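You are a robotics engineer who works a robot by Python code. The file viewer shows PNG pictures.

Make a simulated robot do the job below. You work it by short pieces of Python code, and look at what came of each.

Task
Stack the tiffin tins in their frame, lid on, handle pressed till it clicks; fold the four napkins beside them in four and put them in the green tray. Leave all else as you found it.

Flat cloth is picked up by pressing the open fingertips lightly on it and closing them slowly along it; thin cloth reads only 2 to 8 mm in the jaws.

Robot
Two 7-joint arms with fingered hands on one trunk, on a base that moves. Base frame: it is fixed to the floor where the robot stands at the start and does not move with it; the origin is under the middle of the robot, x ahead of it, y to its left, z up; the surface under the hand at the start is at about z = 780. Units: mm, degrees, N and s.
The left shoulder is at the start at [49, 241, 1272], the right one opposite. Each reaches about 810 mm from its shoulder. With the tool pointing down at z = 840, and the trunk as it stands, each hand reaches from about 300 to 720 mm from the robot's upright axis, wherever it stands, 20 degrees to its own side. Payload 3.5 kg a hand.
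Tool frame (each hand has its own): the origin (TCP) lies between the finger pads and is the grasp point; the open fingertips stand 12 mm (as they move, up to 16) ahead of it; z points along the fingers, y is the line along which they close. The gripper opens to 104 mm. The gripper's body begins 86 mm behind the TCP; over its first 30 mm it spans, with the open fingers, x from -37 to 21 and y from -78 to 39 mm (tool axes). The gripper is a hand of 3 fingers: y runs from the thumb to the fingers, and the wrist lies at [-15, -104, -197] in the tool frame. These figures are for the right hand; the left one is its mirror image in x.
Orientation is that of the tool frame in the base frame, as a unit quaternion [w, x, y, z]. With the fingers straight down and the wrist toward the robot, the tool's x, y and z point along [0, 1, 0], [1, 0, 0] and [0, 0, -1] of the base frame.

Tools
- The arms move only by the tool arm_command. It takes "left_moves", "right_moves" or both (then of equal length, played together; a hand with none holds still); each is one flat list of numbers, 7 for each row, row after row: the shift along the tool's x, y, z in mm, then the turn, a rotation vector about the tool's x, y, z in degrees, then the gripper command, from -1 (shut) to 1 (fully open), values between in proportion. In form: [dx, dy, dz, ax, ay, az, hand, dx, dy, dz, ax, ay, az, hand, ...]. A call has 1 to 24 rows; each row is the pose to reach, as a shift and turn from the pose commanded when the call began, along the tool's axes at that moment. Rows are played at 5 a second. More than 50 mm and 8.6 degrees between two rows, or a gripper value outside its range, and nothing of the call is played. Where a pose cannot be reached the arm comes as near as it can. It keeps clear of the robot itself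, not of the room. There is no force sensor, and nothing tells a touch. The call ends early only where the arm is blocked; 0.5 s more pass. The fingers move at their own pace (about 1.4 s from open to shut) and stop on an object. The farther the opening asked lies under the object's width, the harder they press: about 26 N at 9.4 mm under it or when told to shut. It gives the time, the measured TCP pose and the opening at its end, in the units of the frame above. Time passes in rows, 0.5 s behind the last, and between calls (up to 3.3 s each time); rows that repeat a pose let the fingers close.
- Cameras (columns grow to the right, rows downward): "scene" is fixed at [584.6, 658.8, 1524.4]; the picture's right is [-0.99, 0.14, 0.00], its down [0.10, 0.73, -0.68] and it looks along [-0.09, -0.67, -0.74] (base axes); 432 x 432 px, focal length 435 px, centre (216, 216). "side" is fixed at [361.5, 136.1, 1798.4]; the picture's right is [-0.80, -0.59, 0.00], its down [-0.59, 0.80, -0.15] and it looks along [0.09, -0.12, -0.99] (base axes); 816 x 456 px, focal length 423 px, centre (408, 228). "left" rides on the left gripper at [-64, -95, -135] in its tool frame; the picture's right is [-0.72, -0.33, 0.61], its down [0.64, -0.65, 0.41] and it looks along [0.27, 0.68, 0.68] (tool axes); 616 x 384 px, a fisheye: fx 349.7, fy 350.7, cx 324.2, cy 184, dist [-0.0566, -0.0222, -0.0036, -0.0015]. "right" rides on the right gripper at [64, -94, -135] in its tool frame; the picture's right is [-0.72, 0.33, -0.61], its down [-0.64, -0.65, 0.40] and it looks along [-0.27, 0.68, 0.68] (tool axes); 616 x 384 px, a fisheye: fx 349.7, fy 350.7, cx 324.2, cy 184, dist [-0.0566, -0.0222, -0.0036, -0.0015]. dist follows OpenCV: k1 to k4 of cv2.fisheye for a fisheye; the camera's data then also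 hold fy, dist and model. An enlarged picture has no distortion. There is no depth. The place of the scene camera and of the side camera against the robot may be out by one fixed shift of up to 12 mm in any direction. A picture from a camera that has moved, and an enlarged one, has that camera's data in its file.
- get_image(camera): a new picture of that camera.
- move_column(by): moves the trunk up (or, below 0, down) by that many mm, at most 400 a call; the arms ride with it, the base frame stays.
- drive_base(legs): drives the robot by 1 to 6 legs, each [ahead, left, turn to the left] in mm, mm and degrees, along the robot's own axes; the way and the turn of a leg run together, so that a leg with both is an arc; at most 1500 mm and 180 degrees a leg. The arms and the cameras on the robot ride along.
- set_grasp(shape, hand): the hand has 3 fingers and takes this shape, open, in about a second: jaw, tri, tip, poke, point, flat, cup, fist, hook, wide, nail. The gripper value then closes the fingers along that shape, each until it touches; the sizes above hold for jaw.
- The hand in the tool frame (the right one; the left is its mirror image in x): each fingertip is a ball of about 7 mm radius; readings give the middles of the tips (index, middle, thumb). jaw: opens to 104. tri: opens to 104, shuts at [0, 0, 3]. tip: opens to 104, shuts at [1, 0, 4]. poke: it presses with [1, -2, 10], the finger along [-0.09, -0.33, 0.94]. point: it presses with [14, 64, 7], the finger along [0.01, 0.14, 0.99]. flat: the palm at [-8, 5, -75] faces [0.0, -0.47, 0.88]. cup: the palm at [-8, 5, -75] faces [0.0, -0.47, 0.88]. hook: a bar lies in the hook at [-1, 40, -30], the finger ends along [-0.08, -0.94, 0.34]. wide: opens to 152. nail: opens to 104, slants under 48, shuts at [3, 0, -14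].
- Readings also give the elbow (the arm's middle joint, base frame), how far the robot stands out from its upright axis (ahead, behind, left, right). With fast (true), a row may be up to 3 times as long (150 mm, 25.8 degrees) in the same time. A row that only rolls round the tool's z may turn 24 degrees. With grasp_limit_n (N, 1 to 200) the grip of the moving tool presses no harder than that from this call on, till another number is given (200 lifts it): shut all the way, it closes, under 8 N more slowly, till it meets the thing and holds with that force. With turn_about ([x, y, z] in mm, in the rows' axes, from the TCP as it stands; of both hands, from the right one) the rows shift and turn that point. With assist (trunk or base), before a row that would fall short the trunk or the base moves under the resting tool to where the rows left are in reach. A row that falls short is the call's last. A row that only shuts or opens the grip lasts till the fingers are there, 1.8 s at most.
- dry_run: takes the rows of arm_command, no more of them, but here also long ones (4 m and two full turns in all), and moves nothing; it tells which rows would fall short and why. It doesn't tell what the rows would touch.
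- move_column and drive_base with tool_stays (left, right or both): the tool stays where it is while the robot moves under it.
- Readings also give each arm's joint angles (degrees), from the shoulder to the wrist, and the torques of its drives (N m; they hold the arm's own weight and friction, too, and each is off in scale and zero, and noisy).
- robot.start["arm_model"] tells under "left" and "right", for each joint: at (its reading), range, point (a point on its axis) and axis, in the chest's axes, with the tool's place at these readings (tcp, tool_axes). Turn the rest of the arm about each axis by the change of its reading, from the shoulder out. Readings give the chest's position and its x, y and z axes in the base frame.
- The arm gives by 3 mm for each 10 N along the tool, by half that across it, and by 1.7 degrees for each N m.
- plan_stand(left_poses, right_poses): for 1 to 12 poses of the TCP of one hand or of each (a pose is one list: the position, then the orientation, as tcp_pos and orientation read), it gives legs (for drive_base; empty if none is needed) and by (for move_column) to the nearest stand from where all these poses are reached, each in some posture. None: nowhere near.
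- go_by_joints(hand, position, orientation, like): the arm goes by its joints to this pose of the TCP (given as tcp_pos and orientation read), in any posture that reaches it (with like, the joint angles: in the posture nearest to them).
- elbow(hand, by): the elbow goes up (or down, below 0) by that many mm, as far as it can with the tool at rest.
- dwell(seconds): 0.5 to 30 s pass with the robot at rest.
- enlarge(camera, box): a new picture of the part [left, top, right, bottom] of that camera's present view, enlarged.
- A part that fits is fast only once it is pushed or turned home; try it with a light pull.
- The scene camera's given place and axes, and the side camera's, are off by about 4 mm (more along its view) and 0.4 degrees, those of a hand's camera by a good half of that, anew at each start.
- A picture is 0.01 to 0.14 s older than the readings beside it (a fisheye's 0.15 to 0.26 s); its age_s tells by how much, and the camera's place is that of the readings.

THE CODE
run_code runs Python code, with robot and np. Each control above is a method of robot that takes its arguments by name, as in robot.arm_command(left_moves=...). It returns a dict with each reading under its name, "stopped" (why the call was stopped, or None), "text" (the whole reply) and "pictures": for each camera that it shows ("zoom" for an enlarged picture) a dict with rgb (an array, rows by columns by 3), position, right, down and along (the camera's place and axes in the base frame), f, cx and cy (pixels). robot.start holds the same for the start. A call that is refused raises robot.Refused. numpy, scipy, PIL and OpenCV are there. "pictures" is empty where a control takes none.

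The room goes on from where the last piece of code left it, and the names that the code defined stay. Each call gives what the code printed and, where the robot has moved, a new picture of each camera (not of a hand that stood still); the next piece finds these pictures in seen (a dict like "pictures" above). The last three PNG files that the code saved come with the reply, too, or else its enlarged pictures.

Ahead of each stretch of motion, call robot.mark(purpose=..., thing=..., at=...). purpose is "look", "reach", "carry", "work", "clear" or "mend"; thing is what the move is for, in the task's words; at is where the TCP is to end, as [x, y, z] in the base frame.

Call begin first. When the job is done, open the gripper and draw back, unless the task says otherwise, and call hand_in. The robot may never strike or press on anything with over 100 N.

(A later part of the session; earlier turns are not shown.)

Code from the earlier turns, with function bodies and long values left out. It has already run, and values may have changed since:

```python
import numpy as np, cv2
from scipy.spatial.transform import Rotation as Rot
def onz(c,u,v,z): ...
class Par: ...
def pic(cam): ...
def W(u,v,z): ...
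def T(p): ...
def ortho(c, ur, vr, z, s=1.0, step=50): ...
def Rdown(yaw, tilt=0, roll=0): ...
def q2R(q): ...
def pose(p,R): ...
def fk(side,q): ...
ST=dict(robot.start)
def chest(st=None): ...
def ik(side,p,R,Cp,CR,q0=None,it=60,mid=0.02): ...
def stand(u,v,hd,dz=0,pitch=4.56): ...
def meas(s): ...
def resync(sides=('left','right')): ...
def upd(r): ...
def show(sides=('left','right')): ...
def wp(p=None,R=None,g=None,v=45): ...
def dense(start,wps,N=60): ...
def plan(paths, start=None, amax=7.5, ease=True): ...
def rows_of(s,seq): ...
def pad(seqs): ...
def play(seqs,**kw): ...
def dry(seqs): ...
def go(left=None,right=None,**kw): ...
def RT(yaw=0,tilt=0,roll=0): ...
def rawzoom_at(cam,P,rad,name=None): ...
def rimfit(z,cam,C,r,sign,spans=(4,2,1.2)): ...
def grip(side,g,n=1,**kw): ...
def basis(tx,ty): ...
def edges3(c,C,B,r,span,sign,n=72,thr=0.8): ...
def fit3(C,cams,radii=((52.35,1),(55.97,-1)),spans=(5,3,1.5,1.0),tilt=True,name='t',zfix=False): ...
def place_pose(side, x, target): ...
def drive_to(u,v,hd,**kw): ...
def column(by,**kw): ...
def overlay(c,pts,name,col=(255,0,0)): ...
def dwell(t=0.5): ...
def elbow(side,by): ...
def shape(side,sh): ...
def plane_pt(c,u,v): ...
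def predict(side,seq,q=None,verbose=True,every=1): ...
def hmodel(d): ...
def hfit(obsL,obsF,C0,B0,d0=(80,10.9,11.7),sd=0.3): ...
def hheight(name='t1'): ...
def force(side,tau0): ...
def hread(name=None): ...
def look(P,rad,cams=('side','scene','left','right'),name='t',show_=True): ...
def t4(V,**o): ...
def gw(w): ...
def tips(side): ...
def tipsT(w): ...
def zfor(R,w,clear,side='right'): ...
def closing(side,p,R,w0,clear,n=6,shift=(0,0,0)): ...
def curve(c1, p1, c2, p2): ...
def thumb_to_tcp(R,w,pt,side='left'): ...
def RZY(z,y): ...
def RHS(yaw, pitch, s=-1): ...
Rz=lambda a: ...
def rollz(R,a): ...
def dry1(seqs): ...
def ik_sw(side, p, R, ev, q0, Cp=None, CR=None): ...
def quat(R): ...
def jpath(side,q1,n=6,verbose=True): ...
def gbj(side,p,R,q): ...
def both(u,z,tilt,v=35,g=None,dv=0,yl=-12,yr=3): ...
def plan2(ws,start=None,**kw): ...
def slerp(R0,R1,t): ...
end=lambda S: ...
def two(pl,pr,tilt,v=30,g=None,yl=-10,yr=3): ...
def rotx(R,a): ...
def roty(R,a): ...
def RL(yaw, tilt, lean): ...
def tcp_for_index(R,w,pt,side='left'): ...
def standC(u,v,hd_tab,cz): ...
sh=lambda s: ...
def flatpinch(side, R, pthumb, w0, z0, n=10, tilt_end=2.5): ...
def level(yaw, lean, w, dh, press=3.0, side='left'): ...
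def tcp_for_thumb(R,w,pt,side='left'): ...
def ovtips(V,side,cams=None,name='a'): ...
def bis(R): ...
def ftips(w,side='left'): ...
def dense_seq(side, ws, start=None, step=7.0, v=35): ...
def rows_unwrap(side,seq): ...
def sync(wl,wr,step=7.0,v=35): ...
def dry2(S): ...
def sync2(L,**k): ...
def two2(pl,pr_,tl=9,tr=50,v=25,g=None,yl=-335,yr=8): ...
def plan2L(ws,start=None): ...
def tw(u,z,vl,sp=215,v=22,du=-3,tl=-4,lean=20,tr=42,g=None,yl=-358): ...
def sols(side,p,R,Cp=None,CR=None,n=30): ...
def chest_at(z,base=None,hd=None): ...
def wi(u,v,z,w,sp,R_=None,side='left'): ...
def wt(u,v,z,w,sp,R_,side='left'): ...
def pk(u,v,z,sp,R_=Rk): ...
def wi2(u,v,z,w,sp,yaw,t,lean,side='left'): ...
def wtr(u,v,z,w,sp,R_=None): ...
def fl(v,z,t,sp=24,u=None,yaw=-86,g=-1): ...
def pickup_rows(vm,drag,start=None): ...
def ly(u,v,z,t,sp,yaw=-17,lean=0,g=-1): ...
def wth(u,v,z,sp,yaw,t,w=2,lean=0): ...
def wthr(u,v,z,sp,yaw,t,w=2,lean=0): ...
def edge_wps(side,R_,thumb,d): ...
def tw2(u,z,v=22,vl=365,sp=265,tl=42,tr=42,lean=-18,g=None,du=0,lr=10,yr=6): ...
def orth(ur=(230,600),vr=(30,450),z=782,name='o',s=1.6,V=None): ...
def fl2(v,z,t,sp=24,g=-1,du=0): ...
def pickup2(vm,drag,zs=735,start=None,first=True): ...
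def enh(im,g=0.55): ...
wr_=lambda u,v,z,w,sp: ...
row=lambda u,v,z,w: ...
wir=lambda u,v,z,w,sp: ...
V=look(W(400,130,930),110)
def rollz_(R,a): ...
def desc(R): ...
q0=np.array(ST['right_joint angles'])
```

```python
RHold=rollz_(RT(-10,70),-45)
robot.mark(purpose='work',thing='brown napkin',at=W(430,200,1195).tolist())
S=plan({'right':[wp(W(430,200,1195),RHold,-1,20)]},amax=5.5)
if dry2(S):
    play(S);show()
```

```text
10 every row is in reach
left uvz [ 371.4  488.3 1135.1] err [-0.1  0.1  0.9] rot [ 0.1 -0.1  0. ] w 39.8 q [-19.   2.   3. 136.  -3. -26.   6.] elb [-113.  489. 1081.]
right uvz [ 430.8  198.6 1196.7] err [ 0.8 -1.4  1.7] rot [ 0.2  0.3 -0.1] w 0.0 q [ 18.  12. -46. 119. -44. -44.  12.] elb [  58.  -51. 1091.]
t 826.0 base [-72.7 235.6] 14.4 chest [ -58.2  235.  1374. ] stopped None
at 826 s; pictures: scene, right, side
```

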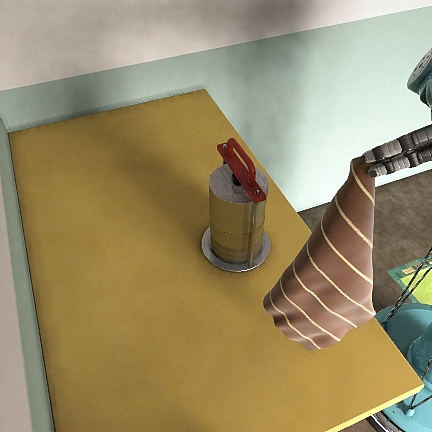

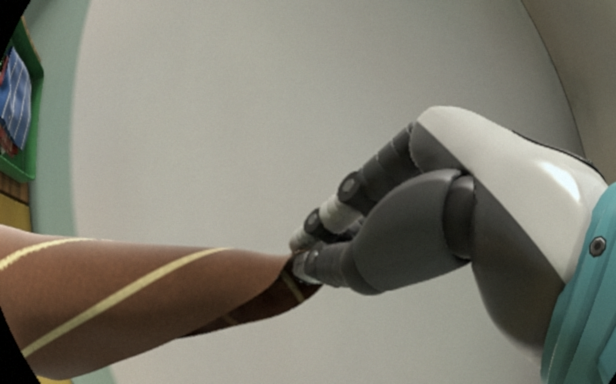

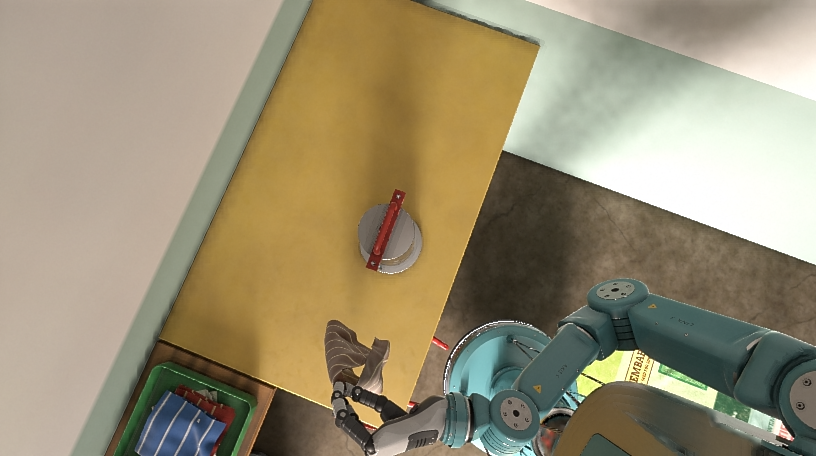

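```python
V=look(W(425,195,980),200)
```

```text
views ['side', 'scene', 'left', 'right']
at 829 s; pictures: t_f.png, t_h.png
```

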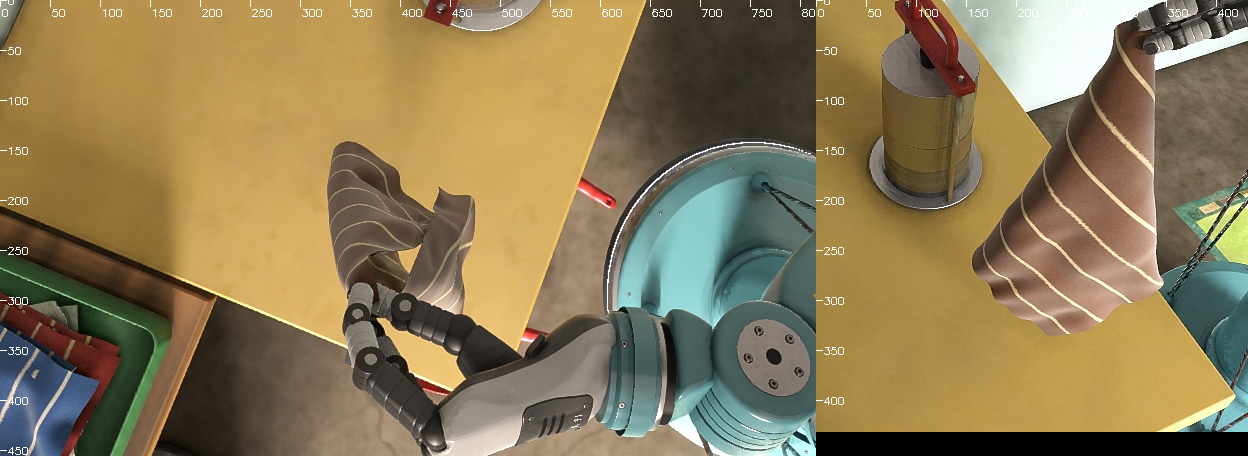

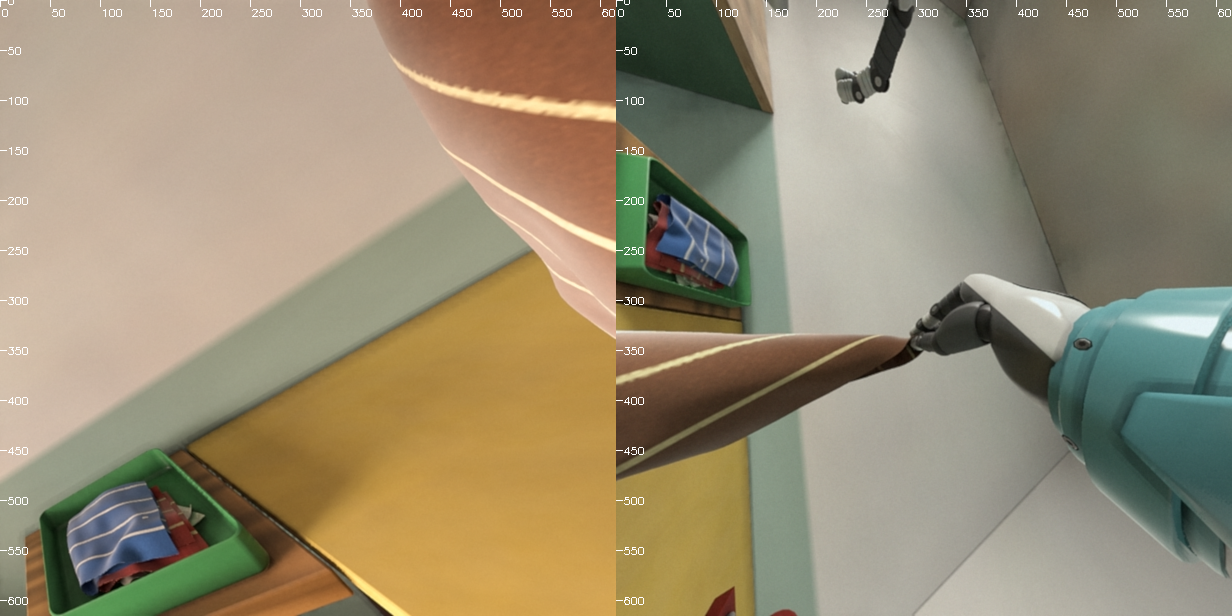

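```python
V=look(W(405,175,960),75,('side',))
V['side']['rgb'].shape
```

```text
views ['side']
at 829 s; pictures: t_f.png
```

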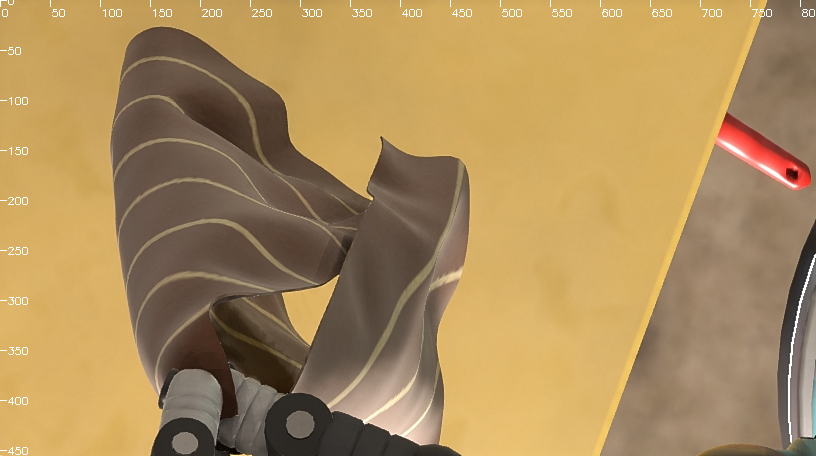

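```python
for z in(930,950,970): print(z,'tip',T(onz(V['side'],381,137,z)).round(),'s1',T(onz(V['side'],460,160,z)).round(),'s2',T(onz(V['side'],462,272,z-10)).round(),'dist',np.linalg.norm(onz(V['side'],381,137,z)-meas('right')[0]).round())
def Rflap(a,beta,delta):
    a,b,d=np.radians([a,beta,delta]);n=np.array([np.cos(a),np.sin(a),0]);t=np.array([-np.sin(a),np.cos(a),0])
    z0=np.cos(b)*t+np.sin(b)*np.array([0,0,1.]);z=np.cos(d)*z0+np.sin(d)*n;y=-(np.cos(d)*n-np.sin(d)*z0)
    return RZY(z,y)
qL0=np.array(ST['left_joint angles'])
def track(side,p0,R0,p1,R1,q,Cp,CR,n=8):
    for t in np.linspace(0,1,n+1)[1:]:
        q,e,mg,pts=ik(side,p0+(p1-p0)*t,slerp(R0,R1,t),Cp,CR,q0=q)
    return q,e,mg,pts
for cz in(1374,1270):
  Cp,CR=chest_at(cz)
  for P in[(390,230,1060)]:
    for a in(0,30):
      for beta in(45,70,90):
        R_=Rflap(a,beta,45)
        q,e,mg,pts=track('left',meas('left')[0]+[0,0,cz-1374],meas('left')[1],W(*P),R_,qL0,Cp,CR,4)
        print(cz,P,a,beta,'e',round(e,1),'mg',round(mg),q.round(),'elb',T(pts[3]).round(),'wr',T(pts[5]).round())
```

```text
930 tip [427. 156. 930.] s1 [398. 154. 930.] s2 [383. 191. 920.] dist 270.0
950 tip [426. 153. 950.] s1 [398. 151. 950.] s2 [383. 187. 940.] dist 251.0
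970 tip [425. 151. 970.] s1 [398. 148. 970.] s2 [384. 183. 960.] dist 232.0
1374 (390, 230, 1060) 0 45 e 100.2 mg 0 [ 21. -23. -44.  28.  57. 115.  -9.] elb [  82.  338. 1131.] wr [228. 166. 965.]
1374 (390, 230, 1060) 0 70 e 87.3 mg 0 [ 22. -23. -16.  18.  10. 115. -16.] elb [  94.  349. 1131.] wr [238. 225. 925.]
1374 (390, 230, 1060) 0 90 e 68.2 mg 0 [ 26. -16. -22.  14.  -0. 115. -28.] elb [ 113.  378. 1128.] wr [257. 285. 907.]
1374 (390, 230, 1060) 30 45 e 157.5 mg 0 [ 18. -23. -33.  36.  40. 115. -34.] elb [  72.  342. 1124.] wr [242. 175. 976.]
1374 (390, 230, 1060) 30 70 e 117.1 mg 0 [ 21. -23. -19.  23.  10. 115. -46.] elb [  86.  348. 1128.] wr [242. 216. 936.]
1374 (390, 230, 1060) 30 90 e 78.7 mg 0 [ 25. -19. -20.  14.  -0. 115. -57.] elb [ 107.  364. 1130.] wr [247. 257. 913.]
1270 (390, 230, 1060) 0 45 e 57.1 mg 0 [ 22. -23. -44.  42.  47. 115. -23.] elb [ 101.  338. 1027.] wr [270. 142. 921.]
1270 (390, 230, 1060) 0 70 e 31.7 mg 0 [ 24. -23. -27.  30.  16. 115. -25.] elb [ 115.  344. 1031.] wr [292. 195. 875.]
1270 (390, 230, 1060) 0 90 e 8.2 mg 0 [ 27. -18. -23.  24.  -0. 115. -30.] elb [ 135.  368. 1031.] wr [316. 250. 853.]
1270 (390, 230, 1060) 30 45 e 113.0 mg 0 [ 21. -23. -35.  46.  31. 115. -48.] elb [  98.  341. 1024.] wr [288. 159. 930.]
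1270 (390, 230, 1060) 30 70 e 62.4 mg 0 [ 23. -23. -27.  33.  12. 115. -56.] elb [ 112.  344. 1030.] wr [297. 190. 887.]
1270 (390, 230, 1060) 30 90 e 19.3 mg 0 [ 27. -21. -23.  24.  -0. 115. -61.] elb [ 130.  353. 1035.] wr [306. 223. 860.]
at 829 s; pictures: none, as the robot has not moved
```

```python
Cp,CR=chest()
for P,yaw,tilts in[((430,200,1195),0,(70,50,45,55,60,60)),((430,170,1195),10,(70,50,45,55,60,60)),((450,150,1195),15,(70,50,45,50,55,55))]:
    q=np.array(ST['right_joint angles']);print(P,yaw)
    ros=np.linspace(-45,210,18)
    for i,ro in enumerate(ros):
        t=np.interp(ro,[-45,0,60,120,180,210],tilts);y=np.interp(ro,[-45,0],[-10,yaw])
        R_=rollz_(RT(y,t),ro);q,e,mg,pts=ik('right',W(*P),R_,Cp,CR,q0=q)
        if i%2==1: print(round(ro),desc(R_),'e',round(e,1),'mg',round(mg),q.round(),'elb',T(pts[3]).round(),'wr',T(pts[5]).round())
```

```text
(430, 200, 1195) 0
-30 (45, 45, 51) e 0.0 mg 25 [ 14.   7. -42. 119. -46. -44.  21.] elb [  40.  -22. 1082.] wr [ 210.  160. 1209.]
0 (0, 0, 50) e 0.0 mg 15 [ 10.  -8. -36. 119. -47. -54.  33.] elb [  23.   52. 1083.] wr [ 212.  185. 1242.]
30 (-29, -41, 40) e 0.0 mg 13 [ 20. -10. -46. 111. -61. -79.  68.] elb [  67.   63. 1099.] wr [ 218.  239. 1256.]
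60 (-41, -68, 21) e 0.0 mg 8 [  31.  -15.  -48.  100.  -59. -104.   94.] elb [ 115.   90. 1132.] wr [ 244.  283. 1288.]
90 (-50, -90, 0) e 0.0 mg 0 [  33.  -23.  -42.   92.  -60. -113.  119.] elb [ 119.  127. 1154.] wr [ 269.  304. 1310.]
120 (-51, -108, -24) e 20.9 mg 0 [  34.  -23.  -38.   94.  -50. -115.  147.] elb [ 122.  126. 1155.] wr [ 281.  284. 1322.]
150 (-38, -133, -47) e 33.6 mg 0 [  34.  -23.  -31.   99.  -36. -115.  172.] elb [ 124.  123. 1155.] wr [ 293.  249. 1340.]
180 (0, -180, -60) e 71.4 mg 0 [  30.  -23.  -17.  112.  -20. -115.  172.] elb [ 114.  117. 1144.] wr [ 293.  155. 1356.]
210 (41, 131, -49) e 128.1 mg 0 [  30.  -23.    3.  114.    3. -114.  172.] elb [ 115.  108. 1141.] wr [ 313.   58. 1332.]
(430, 170, 1195) 10
-30 (45, 49, 51) e 0.0 mg 21 [ 14.  15. -40. 123. -38. -41.  21.] elb [  40.  -66. 1088.] wr [ 213.  117. 1209.]
0 (0, 10, 50) e 0.0 mg 18 [ 13.   7. -33. 126. -25. -52.  30.] elb [  39.  -28. 1082.] wr [ 218.  117. 1242.]
30 (-29, -31, 40) e 0.0 mg 14 [ 11.  -9. -34. 122. -48. -63.  53.] elb [  27.   55. 1085.] wr [ 215.  172. 1256.]
60 (-41, -58, 21) e 0.0 mg 13 [ 24. -10. -42. 114. -53. -93.  83.] elb [  88.   61. 1108.] wr [ 233.  219. 1288.]
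90 (-50, -80, 0) e 0.0 mg 7 [  28.  -16.  -40.  107.  -54. -107.  109.] elb [ 106.   92. 1128.] wr [ 253.  245. 1310.]
120 (-51, -98, -24) e 0.0 mg 1 [  31.  -22.  -33.  103.  -50. -114.  132.] elb [ 114.  121. 1147.] wr [ 276.  242. 1340.]
150 (-38, -123, -47) e 20.7 mg 0 [  31.  -23.  -25.  106.  -36. -115.  156.] elb [ 116.  121. 1148.] wr [ 289.  207. 1350.]
180 (0, -170, -60) e 34.8 mg 0 [  30.  -23.  -15.  112.  -18. -115.  172.] elb [ 115.  116. 1145.] wr [ 297.  145. 1356.]
210 (41, 141, -49) e 89.1 mg 0 [  31.  -23.    5.  114.    4. -115.  172.] elb [ 119.  107. 1143.] wr [ 316.   48. 1332.]
(450, 150, 1195) 15
-30 (45, 50, 51) e 0.0 mg 23 [ 17.  19. -37. 121. -32. -38.  23.] elb [  52.  -90. 1098.] wr [ 235.   91. 1209.]
0 (0, 15, 50) e 0.0 mg 20 [ 18.  16. -31. 124. -13. -48.  32.] elb [  61.  -78. 1098.] wr [ 243.   79. 1242.]
30 (-29, -26, 40) e 0.0 mg 18 [ 12.  -5. -27. 122. -34. -59.  46.] elb [  38.   34. 1084.] wr [ 235.  133. 1256.]
60 (-41, -53, 21) e 0.0 mg 14 [ 22.  -9. -34. 116. -46. -85.  75.] elb [  81.   56. 1103.] wr [ 249.  182. 1288.]
90 (-48, -75, 0) e 0.0 mg 10 [  30.  -13.  -35.  108.  -46. -104.  102.] elb [ 118.   73. 1129.] wr [ 273.  211. 1317.]
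120 (-46, -95, -23) e 0.0 mg 1 [  35.  -20.  -27.  102.  -44. -114.  123.] elb [ 133.  109. 1154.] wr [ 303.  212. 1352.]
150 (-33, -122, -43) e 23.0 mg 0 [  35.  -23.  -18.  102.  -34. -115.  146.] elb [ 134.  117. 1160.] wr [ 321.  181. 1359.]
180 (0, -165, -55) e 35.4 mg 0 [  36.  -23.  -10.  104.  -17. -115.  172.] elb [ 139.  114. 1162.] wr [ 334.  140. 1361.]
210 (36, 150, -45) e 75.3 mg 0 [  37.  -23.    9.  105.    1. -115.  172.] elb [ 145.  105. 1163.] wr [ 354.   45. 1339.]
at 829 s; pictures: none, as the robot has not moved
```

```python
for P,y,t,ro in[((430,190,1195),10,30,200),((430,190,1195),10,45,200),((430,190,1195),-20,35,180)]:
    R_=rollz_(RT(y,t),ro);print(P,y,t,ro,desc(R_));o=sols('right',W(*P),R_,n=40)
def supin(P,y1,t1,ro1,n=16):
    p0=meas('right')[0];out=[]
    for s in np.linspace(0,1,n+1)[1:]:
        ro=-45+(ro1+45)*s;t=np.interp(s,[0,0.25,1],[70,t1,t1]);y=np.interp(s,[0,0.3,1],[-10,y1,y1])
        out.append((p0+(W(*P)-p0)*s,rollz_(RT(y,t),ro),-1))
    return out
sq=supin((430,190,1195),10,35,200,24)
print(robot.dry_run(right_moves=rows_unwrap('right',sq))['text'][:900])
```

```text
(430, 190, 1195) 10 30 200 (11, 167, -28)
[100.  14. -94.  73. -70.  85.  65.] mg 30 elb [ 254.  -55. 1412.] wr [ 425.  167. 1417.]
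[ 117.    8. -123.   73.  -43.   69.   54.] mg 24 elb [ 238.  -30. 1486.] wr [ 425.  167. 1417.]
[  90.   13.  -77.   73.   96.  -95. -113.] mg 20 elb [ 257.  -51. 1368.] wr [ 425.  167. 1417.]
[ 82.  10. -64.  73. -95. 104.  67.] mg 11 elb [ 256.  -39. 1332.] wr [ 425.  167. 1417.]
(430, 190, 1195) 10 45 200 (19, 163, -42)
[102.  21. -97.  92. -83.  71.  75.] mg 44 elb [ 244.  -93. 1422.] wr [ 368.  157. 1408.]
[  97.   22.  -90.   92.   92.  -77. -104.] mg 38 elb [ 247.  -95. 1397.] wr [ 368.  157. 1408.]
[ 122.   14. -125.   92.  122.  -50. -113.] mg 22 elb [ 223.  -58. 1511.] wr [ 368.  157. 1408.]
[  76.   17.  -63.   92. -107.   97.   73.] mg 18 elb [ 246.  -73. 1307.] wr [ 368.  157. 1408.]
[  73.   15.  -58.   92.   69. -101. -109.] mg 14 elb [ 244.  -65. 1291.] wr [ 368.  157. 1408.]
[ 132.    4. -141.   92.  -35.   39.   53.] mg 6 elb [ 202.  -15. 1552.] wr [ 368.  157. 1408.]
(430, 190, 1195) -20 35 180 (0, 160, -35)
[100.   7. -95.  72. 101. -90. -97.] mg 25 elb [ 257.  -22. 1416.] wr [ 409.  214. 1416.]
[ 86.   6. -72.  72. -99. 105.  83.] mg 10 elb [ 260.  -14. 1352.] wr [ 409.  214. 1416.]
[  77.    2.  -57.   72.   66. -115. -100.] mg 0 elb [ 254.    5. 1312.] wr [ 409.  214. 1416.]
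right hand would fall short: row 14, 15, 16, 17, 18, 19, 20, 21, 22, 23, 24 (row 14: joint 6, 7 at its end (1 is at the shoulder); short by 2.0 mm and 11.0 degrees; another posture of the arm reaches the last pose; with assist the robot looks for a place from which the rows are in reach)
right fingertips at the last pose, as now bent (base frame): [[369.0, 288.0, 1192.0], [366.0, 307.0, 1195.0], [375.0, 297.0, 1198.0]]
at 829 s; pictures: scene, side
```

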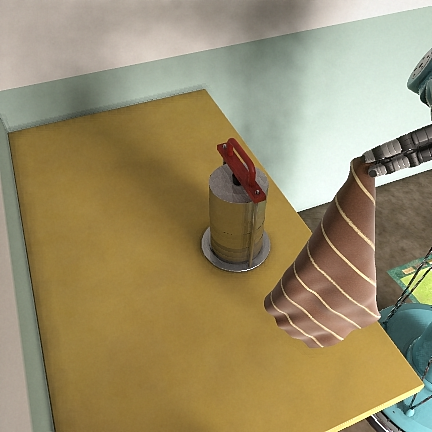

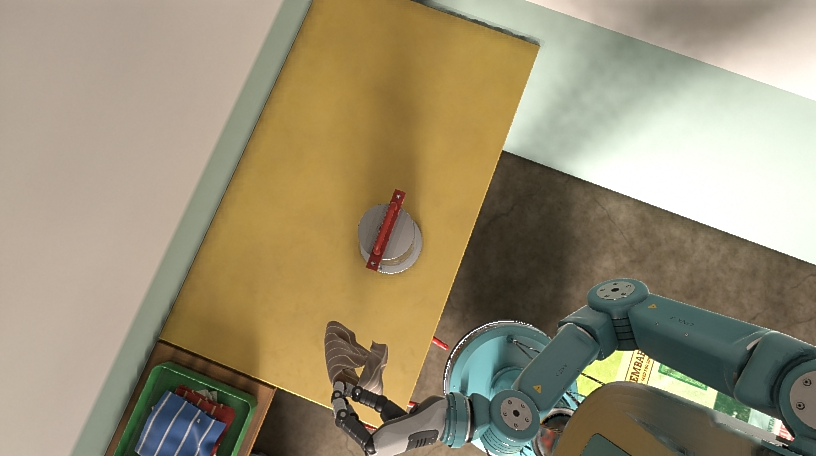

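```python
Rr_=lambda y,t,ro: rollz_(RT(y,t),ro)
ws=[wp(W(560,200,1200),RHold,-1,30),wp(W(640,205,1190),RHold,-1,18),wp(W(600,222,1125),RHold,-1,20),wp(W(505,248,1030),Rr_(-8,70,-50),-1,24),wp(W(410,272,925),Rr_(0,70,-85),-1,24),wp(W(335,290,842),Rr_(8,72,-125),-1,20),wp(W(290,300,806),Rr_(12,74,-145),-1,14)]
S=plan({'right':ws})
o=predict('right',S['right'],every=3);dry2(S)
V=look(W(440,200,900),150,('side','scene','left'))
```

```text
r 0 [ 448.  200. 1197.] e 0.0 mg 28 elb [  69.  -49. 1095.] wr [ 229.  153. 1205.] frame 262 [ 20.  12. -46. 116. -43. -42.  13.]
r 3 [ 537.  200. 1200.] e 0.0 mg 31 elb [ 126.  -31. 1122.] wr [ 319.  153. 1208.] frame 251 [ 32.   8. -42.  97. -40. -34.  17.]
r 6 [ 600.  201. 1198.] e 0.0 mg 26 elb [ 159.   -6. 1147.] wr [ 381.  154. 1206.] frame 242 [ 39.   3. -39.  80. -43. -25.  21.]
r 9 [ 635.  208. 1179.] e 0.0 mg 17 elb [ 169.   34. 1159.] wr [ 417.  161. 1187.] frame 228 [ 42.  -6. -29.  64. -59. -14.  30.]
r 12 [ 604.  221. 1130.] e 0.0 mg 16 elb [ 137.   44. 1134.] wr [ 385.  173. 1138.] frame 216 [ 34.  -7. -29.  65. -85. -13.  50.]
r 15 [ 557.  235. 1079.] e 0.0 mg 19 elb [ 108.   29. 1112.] wr [ 340.  184. 1089.] frame 210 [ 27.  -4. -37.  68. -95. -19.  63.]
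r 18 [ 506.  248. 1031.] e 0.0 mg 23 elb [  78.   13. 1096.] wr [ 291.  188. 1046.] frame 218 [  21.   -0.  -44.   71. -101.  -23.   68.]
r 21 [459. 260. 979.] e 0.0 mg 27 elb [  54.   -5. 1086.] wr [ 253.  177. 1013.] frame 234 [  17.    4.  -48.   73. -104.  -19.   63.]
r 24 [415. 271. 931.] e 0.0 mg 21 elb [   3.   20. 1075.] wr [ 229.  167. 1000.] frame 252 [   6.   -2.  -34.   76. -115.    4.   43.]
r 27 [376. 280. 886.] e 0.0 mg 17 elb [ -21.   38. 1074.] wr [209. 171. 987.] frame 276 [   1.   -6.  -29.   76. -136.   17.   39.]
r 30 [339. 289. 846.] e 0.0 mg 10 elb [ -42.   64. 1079.] wr [185. 188. 973.] frame 304 [  -3.  -11.  -25.   73. -154.   24.   27.]
r 33 [306. 296. 818.] e 0.0 mg 0 elb [ -68.  111. 1095.] wr [156. 209. 959.] frame 328 [ -10.  -21.  -14.   70. -164.   25.    5.]
r 35 [290. 300. 806.] e 6.2 mg 0 elb [ -75.  118. 1099.] wr [139. 213. 946.] frame 339 [ -11.  -23.  -12.   68. -164.   23.   -6.]
36 every row is in reach
views ['side', 'scene']
at 829 s; pictures: scene, side, t_f.png
```

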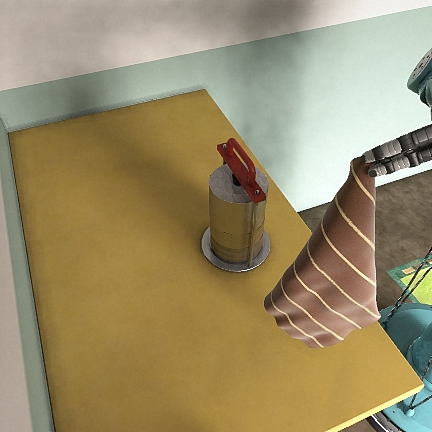

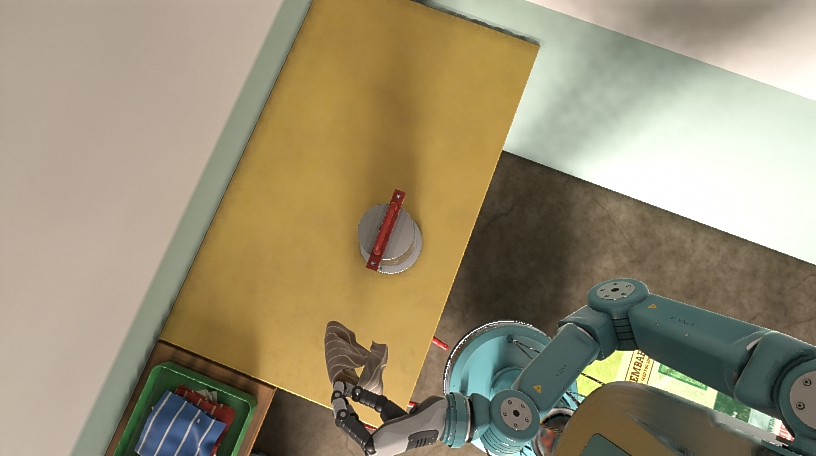

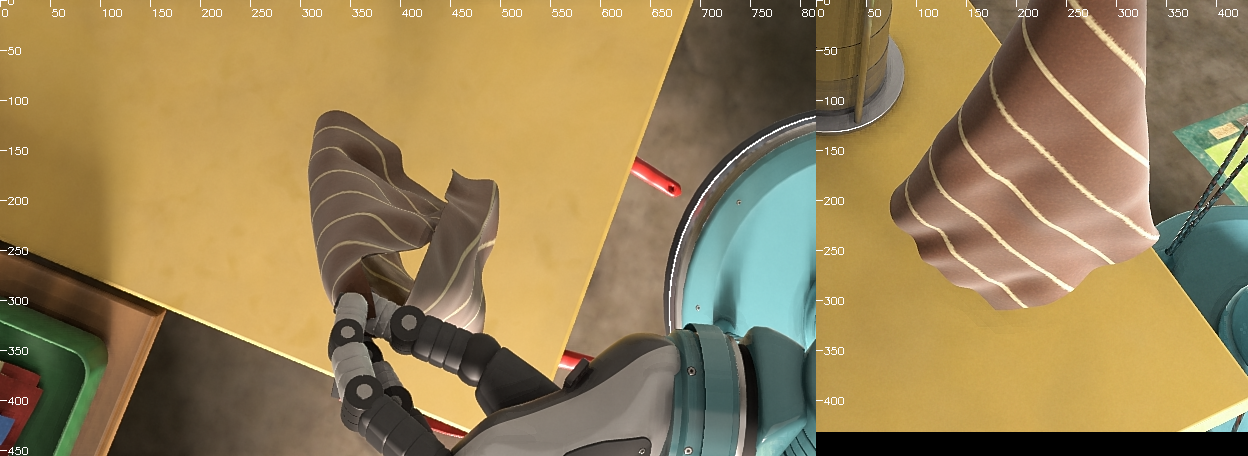

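```python
robot.mark(purpose='work',thing='brown napkin',at=W(290,290,808).tolist())
ws=[wp(W(550,190,1200),RHold,-1,30),wp(W(625,180,1185),RHold,-1,16),wp(W(590,192,1120),RHold,-1,18),wp(W(505,220,1025),Rr_(-10,70,-52),-1,20),wp(W(440,241,950),Rr_(-8,70,-70),-1,18)]
S=plan({'right':ws})
if dry2(S):
    play(S);show(('right',))
    V=look(W(540,190,850),200)
```

```text
27 every row is in reach
right uvz [439.9 241.2 952.4] err [-0.1  0.2  2.4] rot [ 0.2  0.3 -0.1] w 0.0 q [ 15.   7. -51.  75. -93. -20.  49.] elb [  44.  -21. 1083.]
t 836.0 base [-72.7 235.6] 14.4 chest [ -58.3  235.  1373.7] stopped None
views ['side', 'scene', 'left', 'right']
at 838 s; pictures: scene, right, side, t_f.png, t_h.png
```

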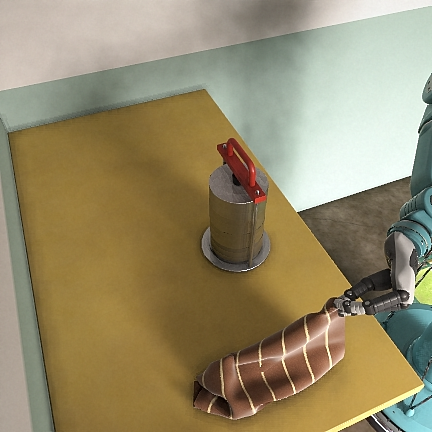

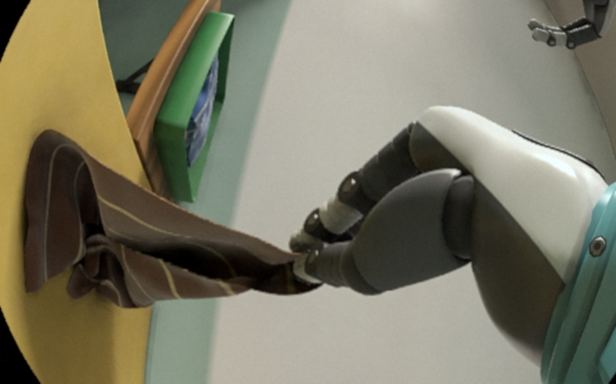

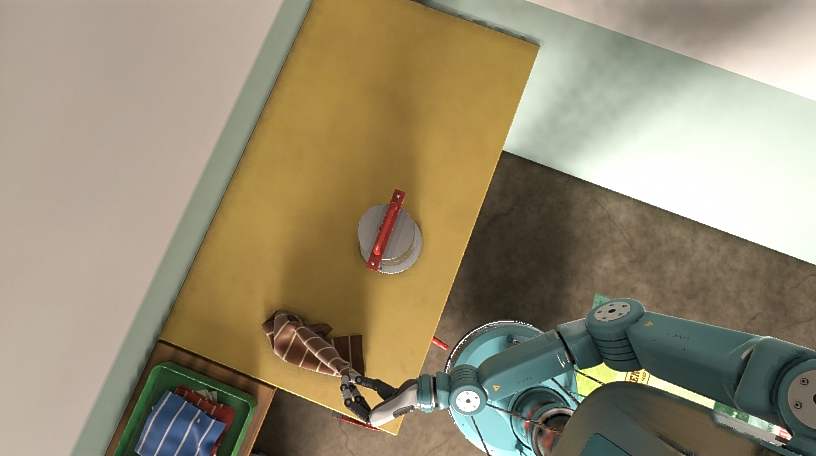

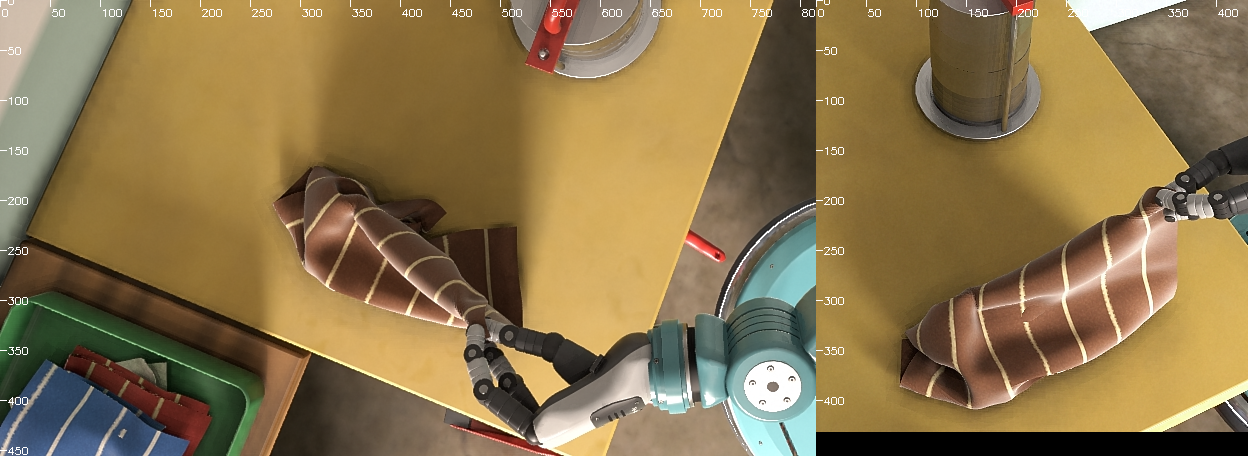

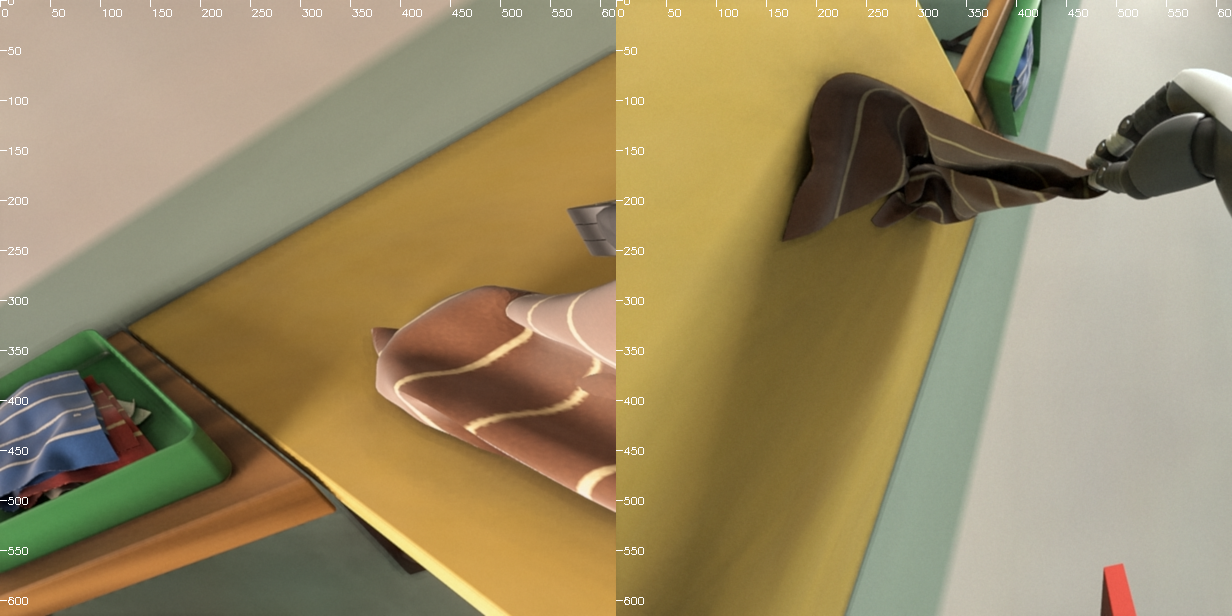

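```python
ws=[wp(W(378,266,885),Rr_(-6,70,-100),-1,20),wp(W(320,290,832),Rr_(-5,72,-128),-1,16),wp(W(287,303,806),Rr_(-5,74,-140),-1,12)]
S=plan({'right':ws})
o=predict('right',S['right'],every=4)
p,R_,g=S['right'][-1]
for nm,x in[('back',[0,39,-100]),('cam',[64,-94,-135]),('fing',[-11,25,-30])]: print(nm,T(p+R_@x).round())
if dry2(S):
    play(S);show(('right',));print(tips('right').round(1))
    V=look(W(420,240,800),190)
```

```text
r 0 [433. 244. 942.] e 0.0 mg 30 elb [  40.  -21. 1082.] wr [230. 166. 995.] frame 229 [ 14.   7. -51.  75. -92. -19.  44.]
r 4 [382. 264. 889.] e 0.0 mg 33 elb [  54.  -35. 1087.] wr [197. 182. 984.] frame 266 [ 18.  10. -66.  76. -55. -24.  -1.]
r 8 [338. 282. 848.] e 0.0 mg 31 elb [  71.  -20. 1092.] wr [166. 215. 973.] frame 300 [ 23.   8. -81.  73. -38. -36. -24.]
r 12 [300. 298. 816.] e 0.0 mg 24 elb [  65.   14. 1090.] wr [131. 250. 955.] frame 332 [ 22.   1. -87.  65. -34. -44. -36.]
r 14 [287. 303. 806.] e 0.0 mg 22 elb [  59.   29. 1090.] wr [118. 262. 947.] frame 343 [ 21.  -1. -89.  61. -34. -46. -38.]
back [185. 337. 805.]
cam [157. 205. 873.]
fing [257. 330. 803.]
15 every row is in reach
right uvz [286.6 303.9 809.4] err [-0.4  0.9  3.4] rot [ 0.1  0.4 -0.1] w 0.0 q [ 21.  -1. -87.  63. -34. -46. -40.] elb [  57.   27. 1088.]
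t 841.8 base [-72.7 235.6] 14.4 chest [ -58.2  235.  1373.4] stopped None
[[288.  298.4 802.4]
 [292.6 312.9 813.6]
 [291.9 300.2 814.8]]
views ['side', 'scene', 'left', 'right']
at 842 s; pictures: scene, right, side, t_f.png, t_h.png
```

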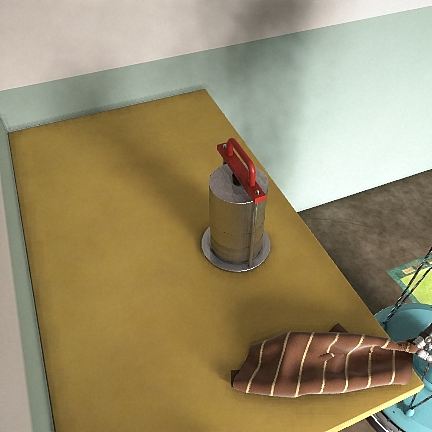

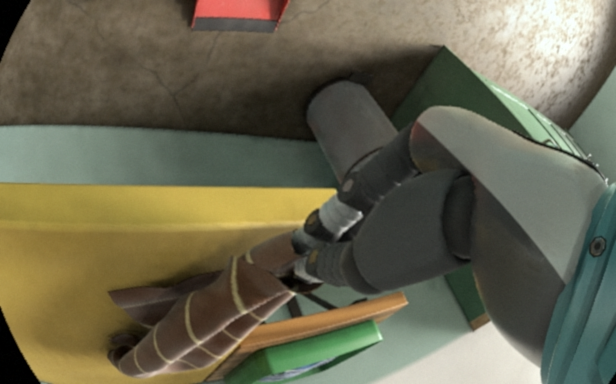

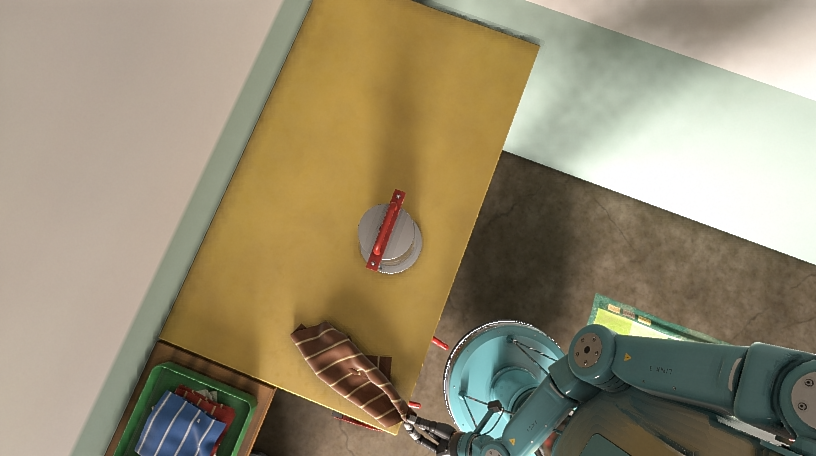

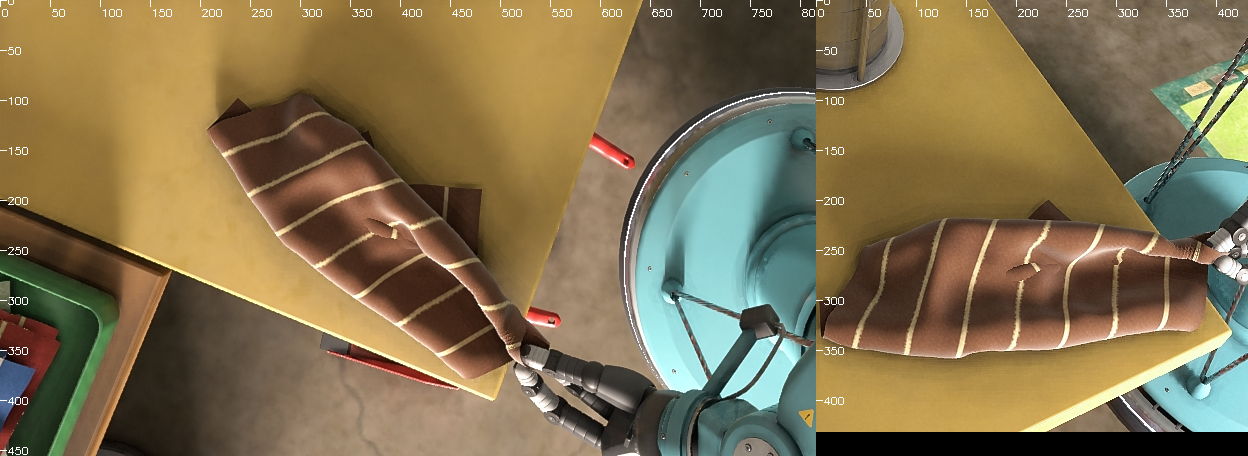

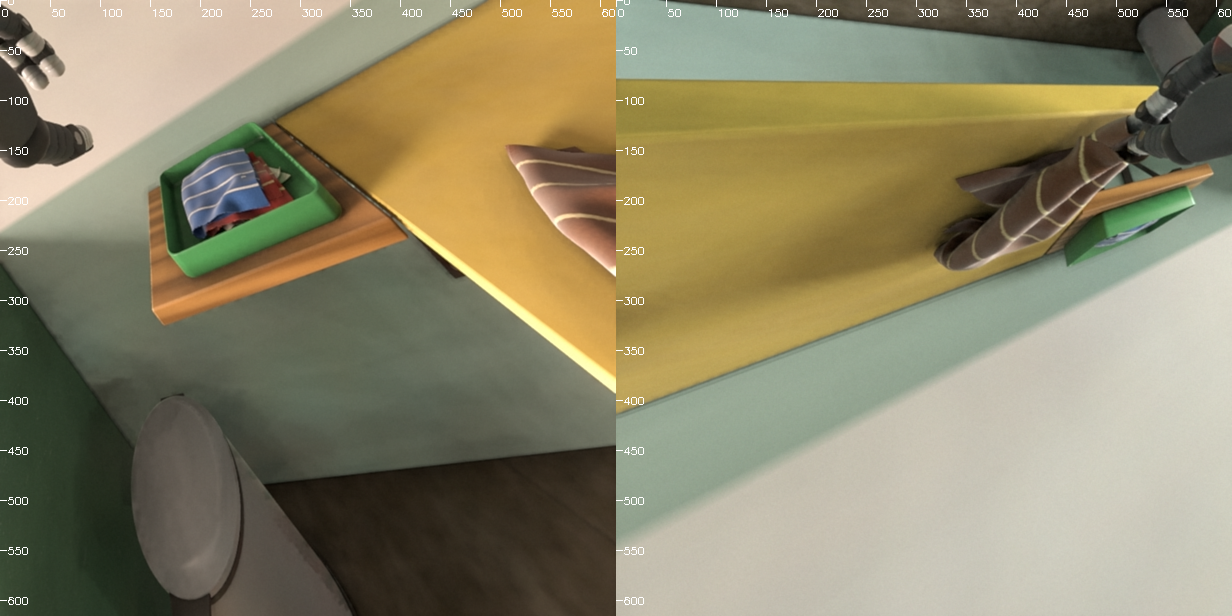

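```python
V=look(W(335,280,795),85,('side','scene','right'));orth((240,700),(120,400),z=785,s=1.6);
```

```text
views ['side', 'scene', 'right']
at 842 s; pictures: t_f.png, t_h.png, o.png
```

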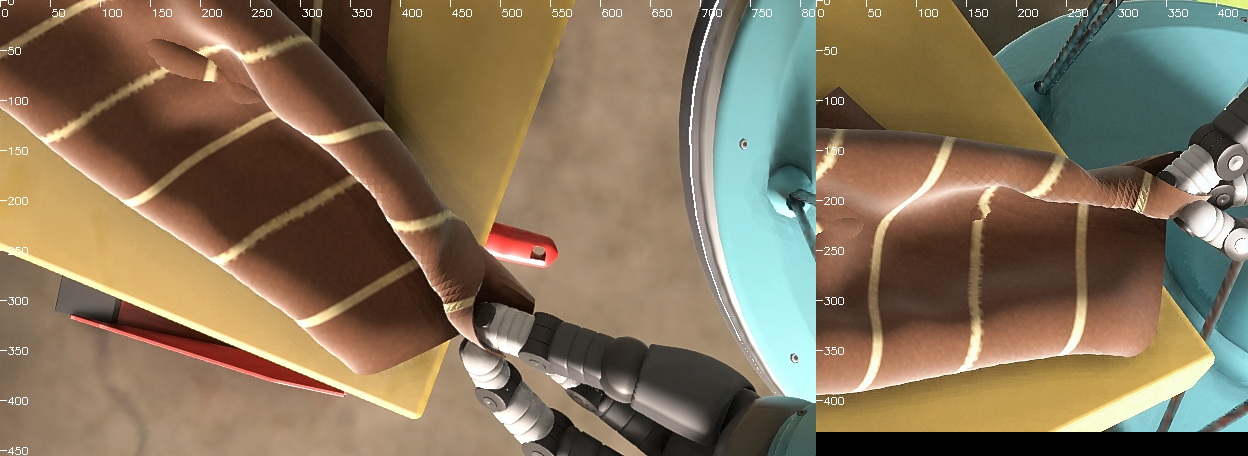

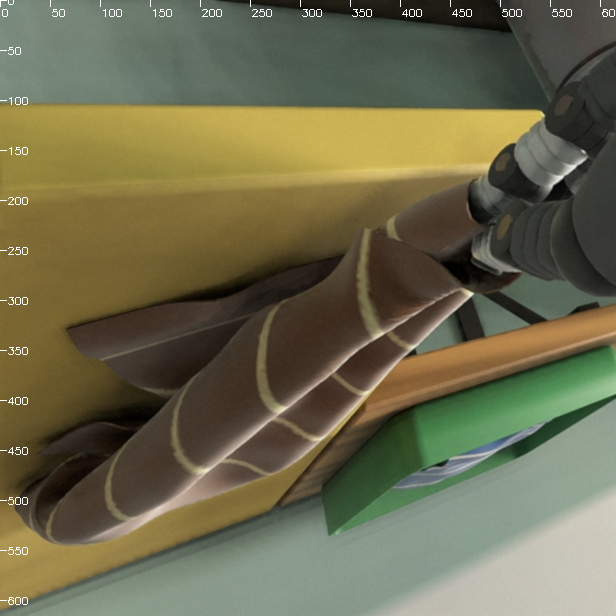

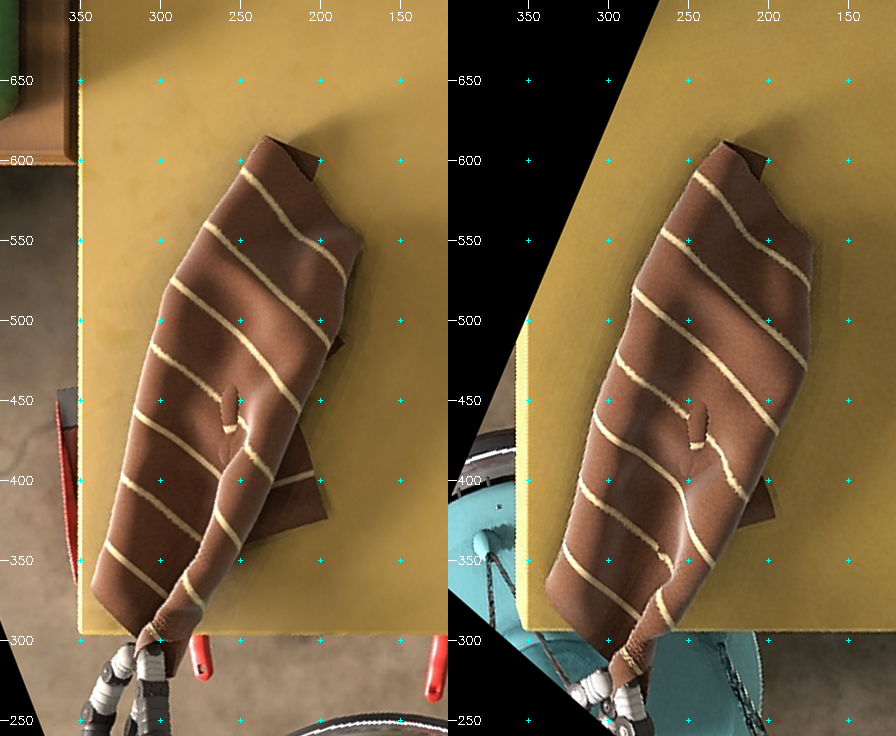

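```python
qL0=np.array(ST['left_joint angles'])
for cz in(1374,1280):
    Cp,CR=chest_at(cz)
    for P,y,t,ro in[((288,220,783),10,70,-180),((288,220,783),0,80,-180),((288,220,783),10,70,-150),((288,270,783),10,70,-160)]:
        R_=rollz_(RT(y,t),ro);print(cz,P,y,t,ro,'y_tool',T(R_[:,1]).round(2));o=sols('left',W(*P),R_,Cp,CR,n=24)
```

```text
1374 (288, 220, 783) 10 70 -180 y_tool [-0.3 -0.1 -0.9]
[ 12. -10. -66.  51. -30. -61. -89.] mg 13 elb [  35.  395. 1090.] wr [143. 179. 949.]
[ 12. -10. -68.  51. 152.  61.  92.] mg 12 elb [  38.  396. 1091.] wr [143. 179. 949.]
[  36.  -11. -116.   51.   11.  -65.  -61.] mg 12 elb [ 124.  392. 1130.] wr [143. 179. 949.]
[  43.  -16. -134.   51. -154.   62.  130.] mg 7 elb [ 144.  370. 1153.] wr [143. 179. 949.]
[   1.  -18.  -40.   51.  -50.  -52. -101.] mg 5 elb [  -8.  365. 1093.] wr [143. 179. 949.]
[  1. -19. -39.  51. 128.  51.  78.] mg 4 elb [ -11.  362. 1094.] wr [143. 179. 949.]
1374 (288, 220, 783) 0 80 -180 y_tool [-0.2  0.  -1. ]
[ 16.  -5. -84.  51. -33. -58. -77.] mg 18 elb [  48.  420. 1088.] wr [112. 205. 920.]
[  8.  -7. -68.  51. 134.  53.  96.] mg 16 elb [  17.  412. 1082.] wr [112. 205. 920.]
[  29.   -7. -113.   51.  -11.  -64.  -61.] mg 16 elb [  98.  410. 1110.] wr [112. 205. 920.]
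[ -4. -16. -38.  51. 111.  40.  84.] mg 7 elb [ -32.  377. 1087.] wr [112. 205. 920.]
[ -4. -17. -35.  51. -72. -39. -97.] mg 6 elb [ -35.  373. 1089.] wr [112. 205. 920.]
[  42.  -17. -147.   51. -164.   63.  138.] mg 0 elb [ 134.  368. 1147.] wr [112. 205. 920.]
1374 (288, 220, 783) 10 70 -150 y_tool [-0.4  0.4 -0.8]
1374 (288, 270, 783) 10 70 -160 y_tool [-0.4  0.3 -0.9]
[  31.   -7. -106.   50.    6.  -75.  -83.] mg 16 elb [ 108.  407. 1115.] wr [145. 194. 938.]
[  15.   -8.  -73.   50.  -25.  -72. -100.] mg 15 elb [  48.  407. 1091.] wr [145. 194. 938.]
[ 12.  -9. -66.  50. 150.  71.  77.] mg 14 elb [  36.  403. 1088.] wr [145. 194. 938.]
[  41.  -13. -132.   50. -151.   71.  110.] mg 10 elb [ 141.  382. 1145.] wr [145. 194. 938.]
[ -3. -23. -24.  50. 111.  54.  61.] mg 0 elb [ -24.  347. 1100.] wr [145. 194. 938.]
1280 (288, 220, 783) 10 70 -180 y_tool [-0.3 -0.1 -0.9]
[ 25.   1. -88.  83.  -7. -87. -81.] mg 24 elb [ 111.  451. 1008.] wr [143. 179. 949.]
[  -4.  -10.  -51.   83.  -40.  -73. -113.] mg 13 elb [-24. 400. 987.] wr [143. 179. 949.]
[ -5. -10. -50.  83. 140.  73.  67.] mg 13 elb [-26. 399. 987.] wr [143. 179. 949.]
[  54.   -8. -125.   83. -154.   82.  131.] mg 10 elb [ 210.  408. 1095.] wr [143. 179. 949.]
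1280 (288, 220, 783) 0 80 -180 y_tool [-0.2  0.  -1. ]
[ 27.   5. -99.  84. -16. -83. -78.] mg 28 elb [ 116.  470. 1009.] wr [112. 205. 920.]
[  -7.   -4.  -54.   84.  -48.  -62. -112.] mg 19 elb [-41. 431. 981.] wr [112. 205. 920.]
[-16. -12. -41.  84. 124.  52.  58.] mg 11 elb [-81. 394. 995.] wr [112. 205. 920.]
[  57.  -12. -139.   84. -161.   82.  139.] mg 3 elb [ 212.  392. 1103.] wr [112. 205. 920.]
1280 (288, 220, 783) 10 70 -150 y_tool [-0.4  0.4 -0.8]
[  23.  -11.  -86.   65.  -12.  -99. -106.] mg 12 elb [  96.  391. 1013.] wr [145. 128. 928.]
[  43.  -14. -116.   65. -155.   96.   96.] mg 9 elb [ 166.  372. 1064.] wr [145. 128. 928.]
[  45.  -15. -119.   65.   28.  -95.  -82.] mg 8 elb [ 170.  368. 1070.] wr [145. 128. 928.]
[ -0. -19. -51.  65. 127.  85.  52.] mg 4 elb [  -4.  354. 1003.] wr [145. 128. 928.]
[  -4.  -23.  -44.   65.  -61.  -80. -131.] mg 0 elb [ -20.  339. 1009.] wr [145. 128. 928.]
1280 (288, 270, 783) 10 70 -160 y_tool [-0.4  0.3 -0.9]
[   5.   -2.  -63.   83.  -33.  -90. -118.] mg 21 elb [ 19. 440. 982.] wr [145. 194. 938.]
[ 28.   3. -92.  83.  -4. -98. -94.] mg 17 elb [ 119.  463. 1011.] wr [145. 194. 938.]
[  58.   -9. -132.   83.   37.  -87.  -60.] mg 14 elb [ 220.  403. 1109.] wr [145. 194. 938.]
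[  51.   -4. -122.   83. -153.   92.  111.] mg 11 elb [ 202.  429. 1079.] wr [145. 194. 938.]
[-11. -15. -40.  83. 126.  74.  46.] mg 8 elb [-55. 381. 994.] wr [145. 194. 938.]
at 842 s; pictures: none, as the robot has not moved
```

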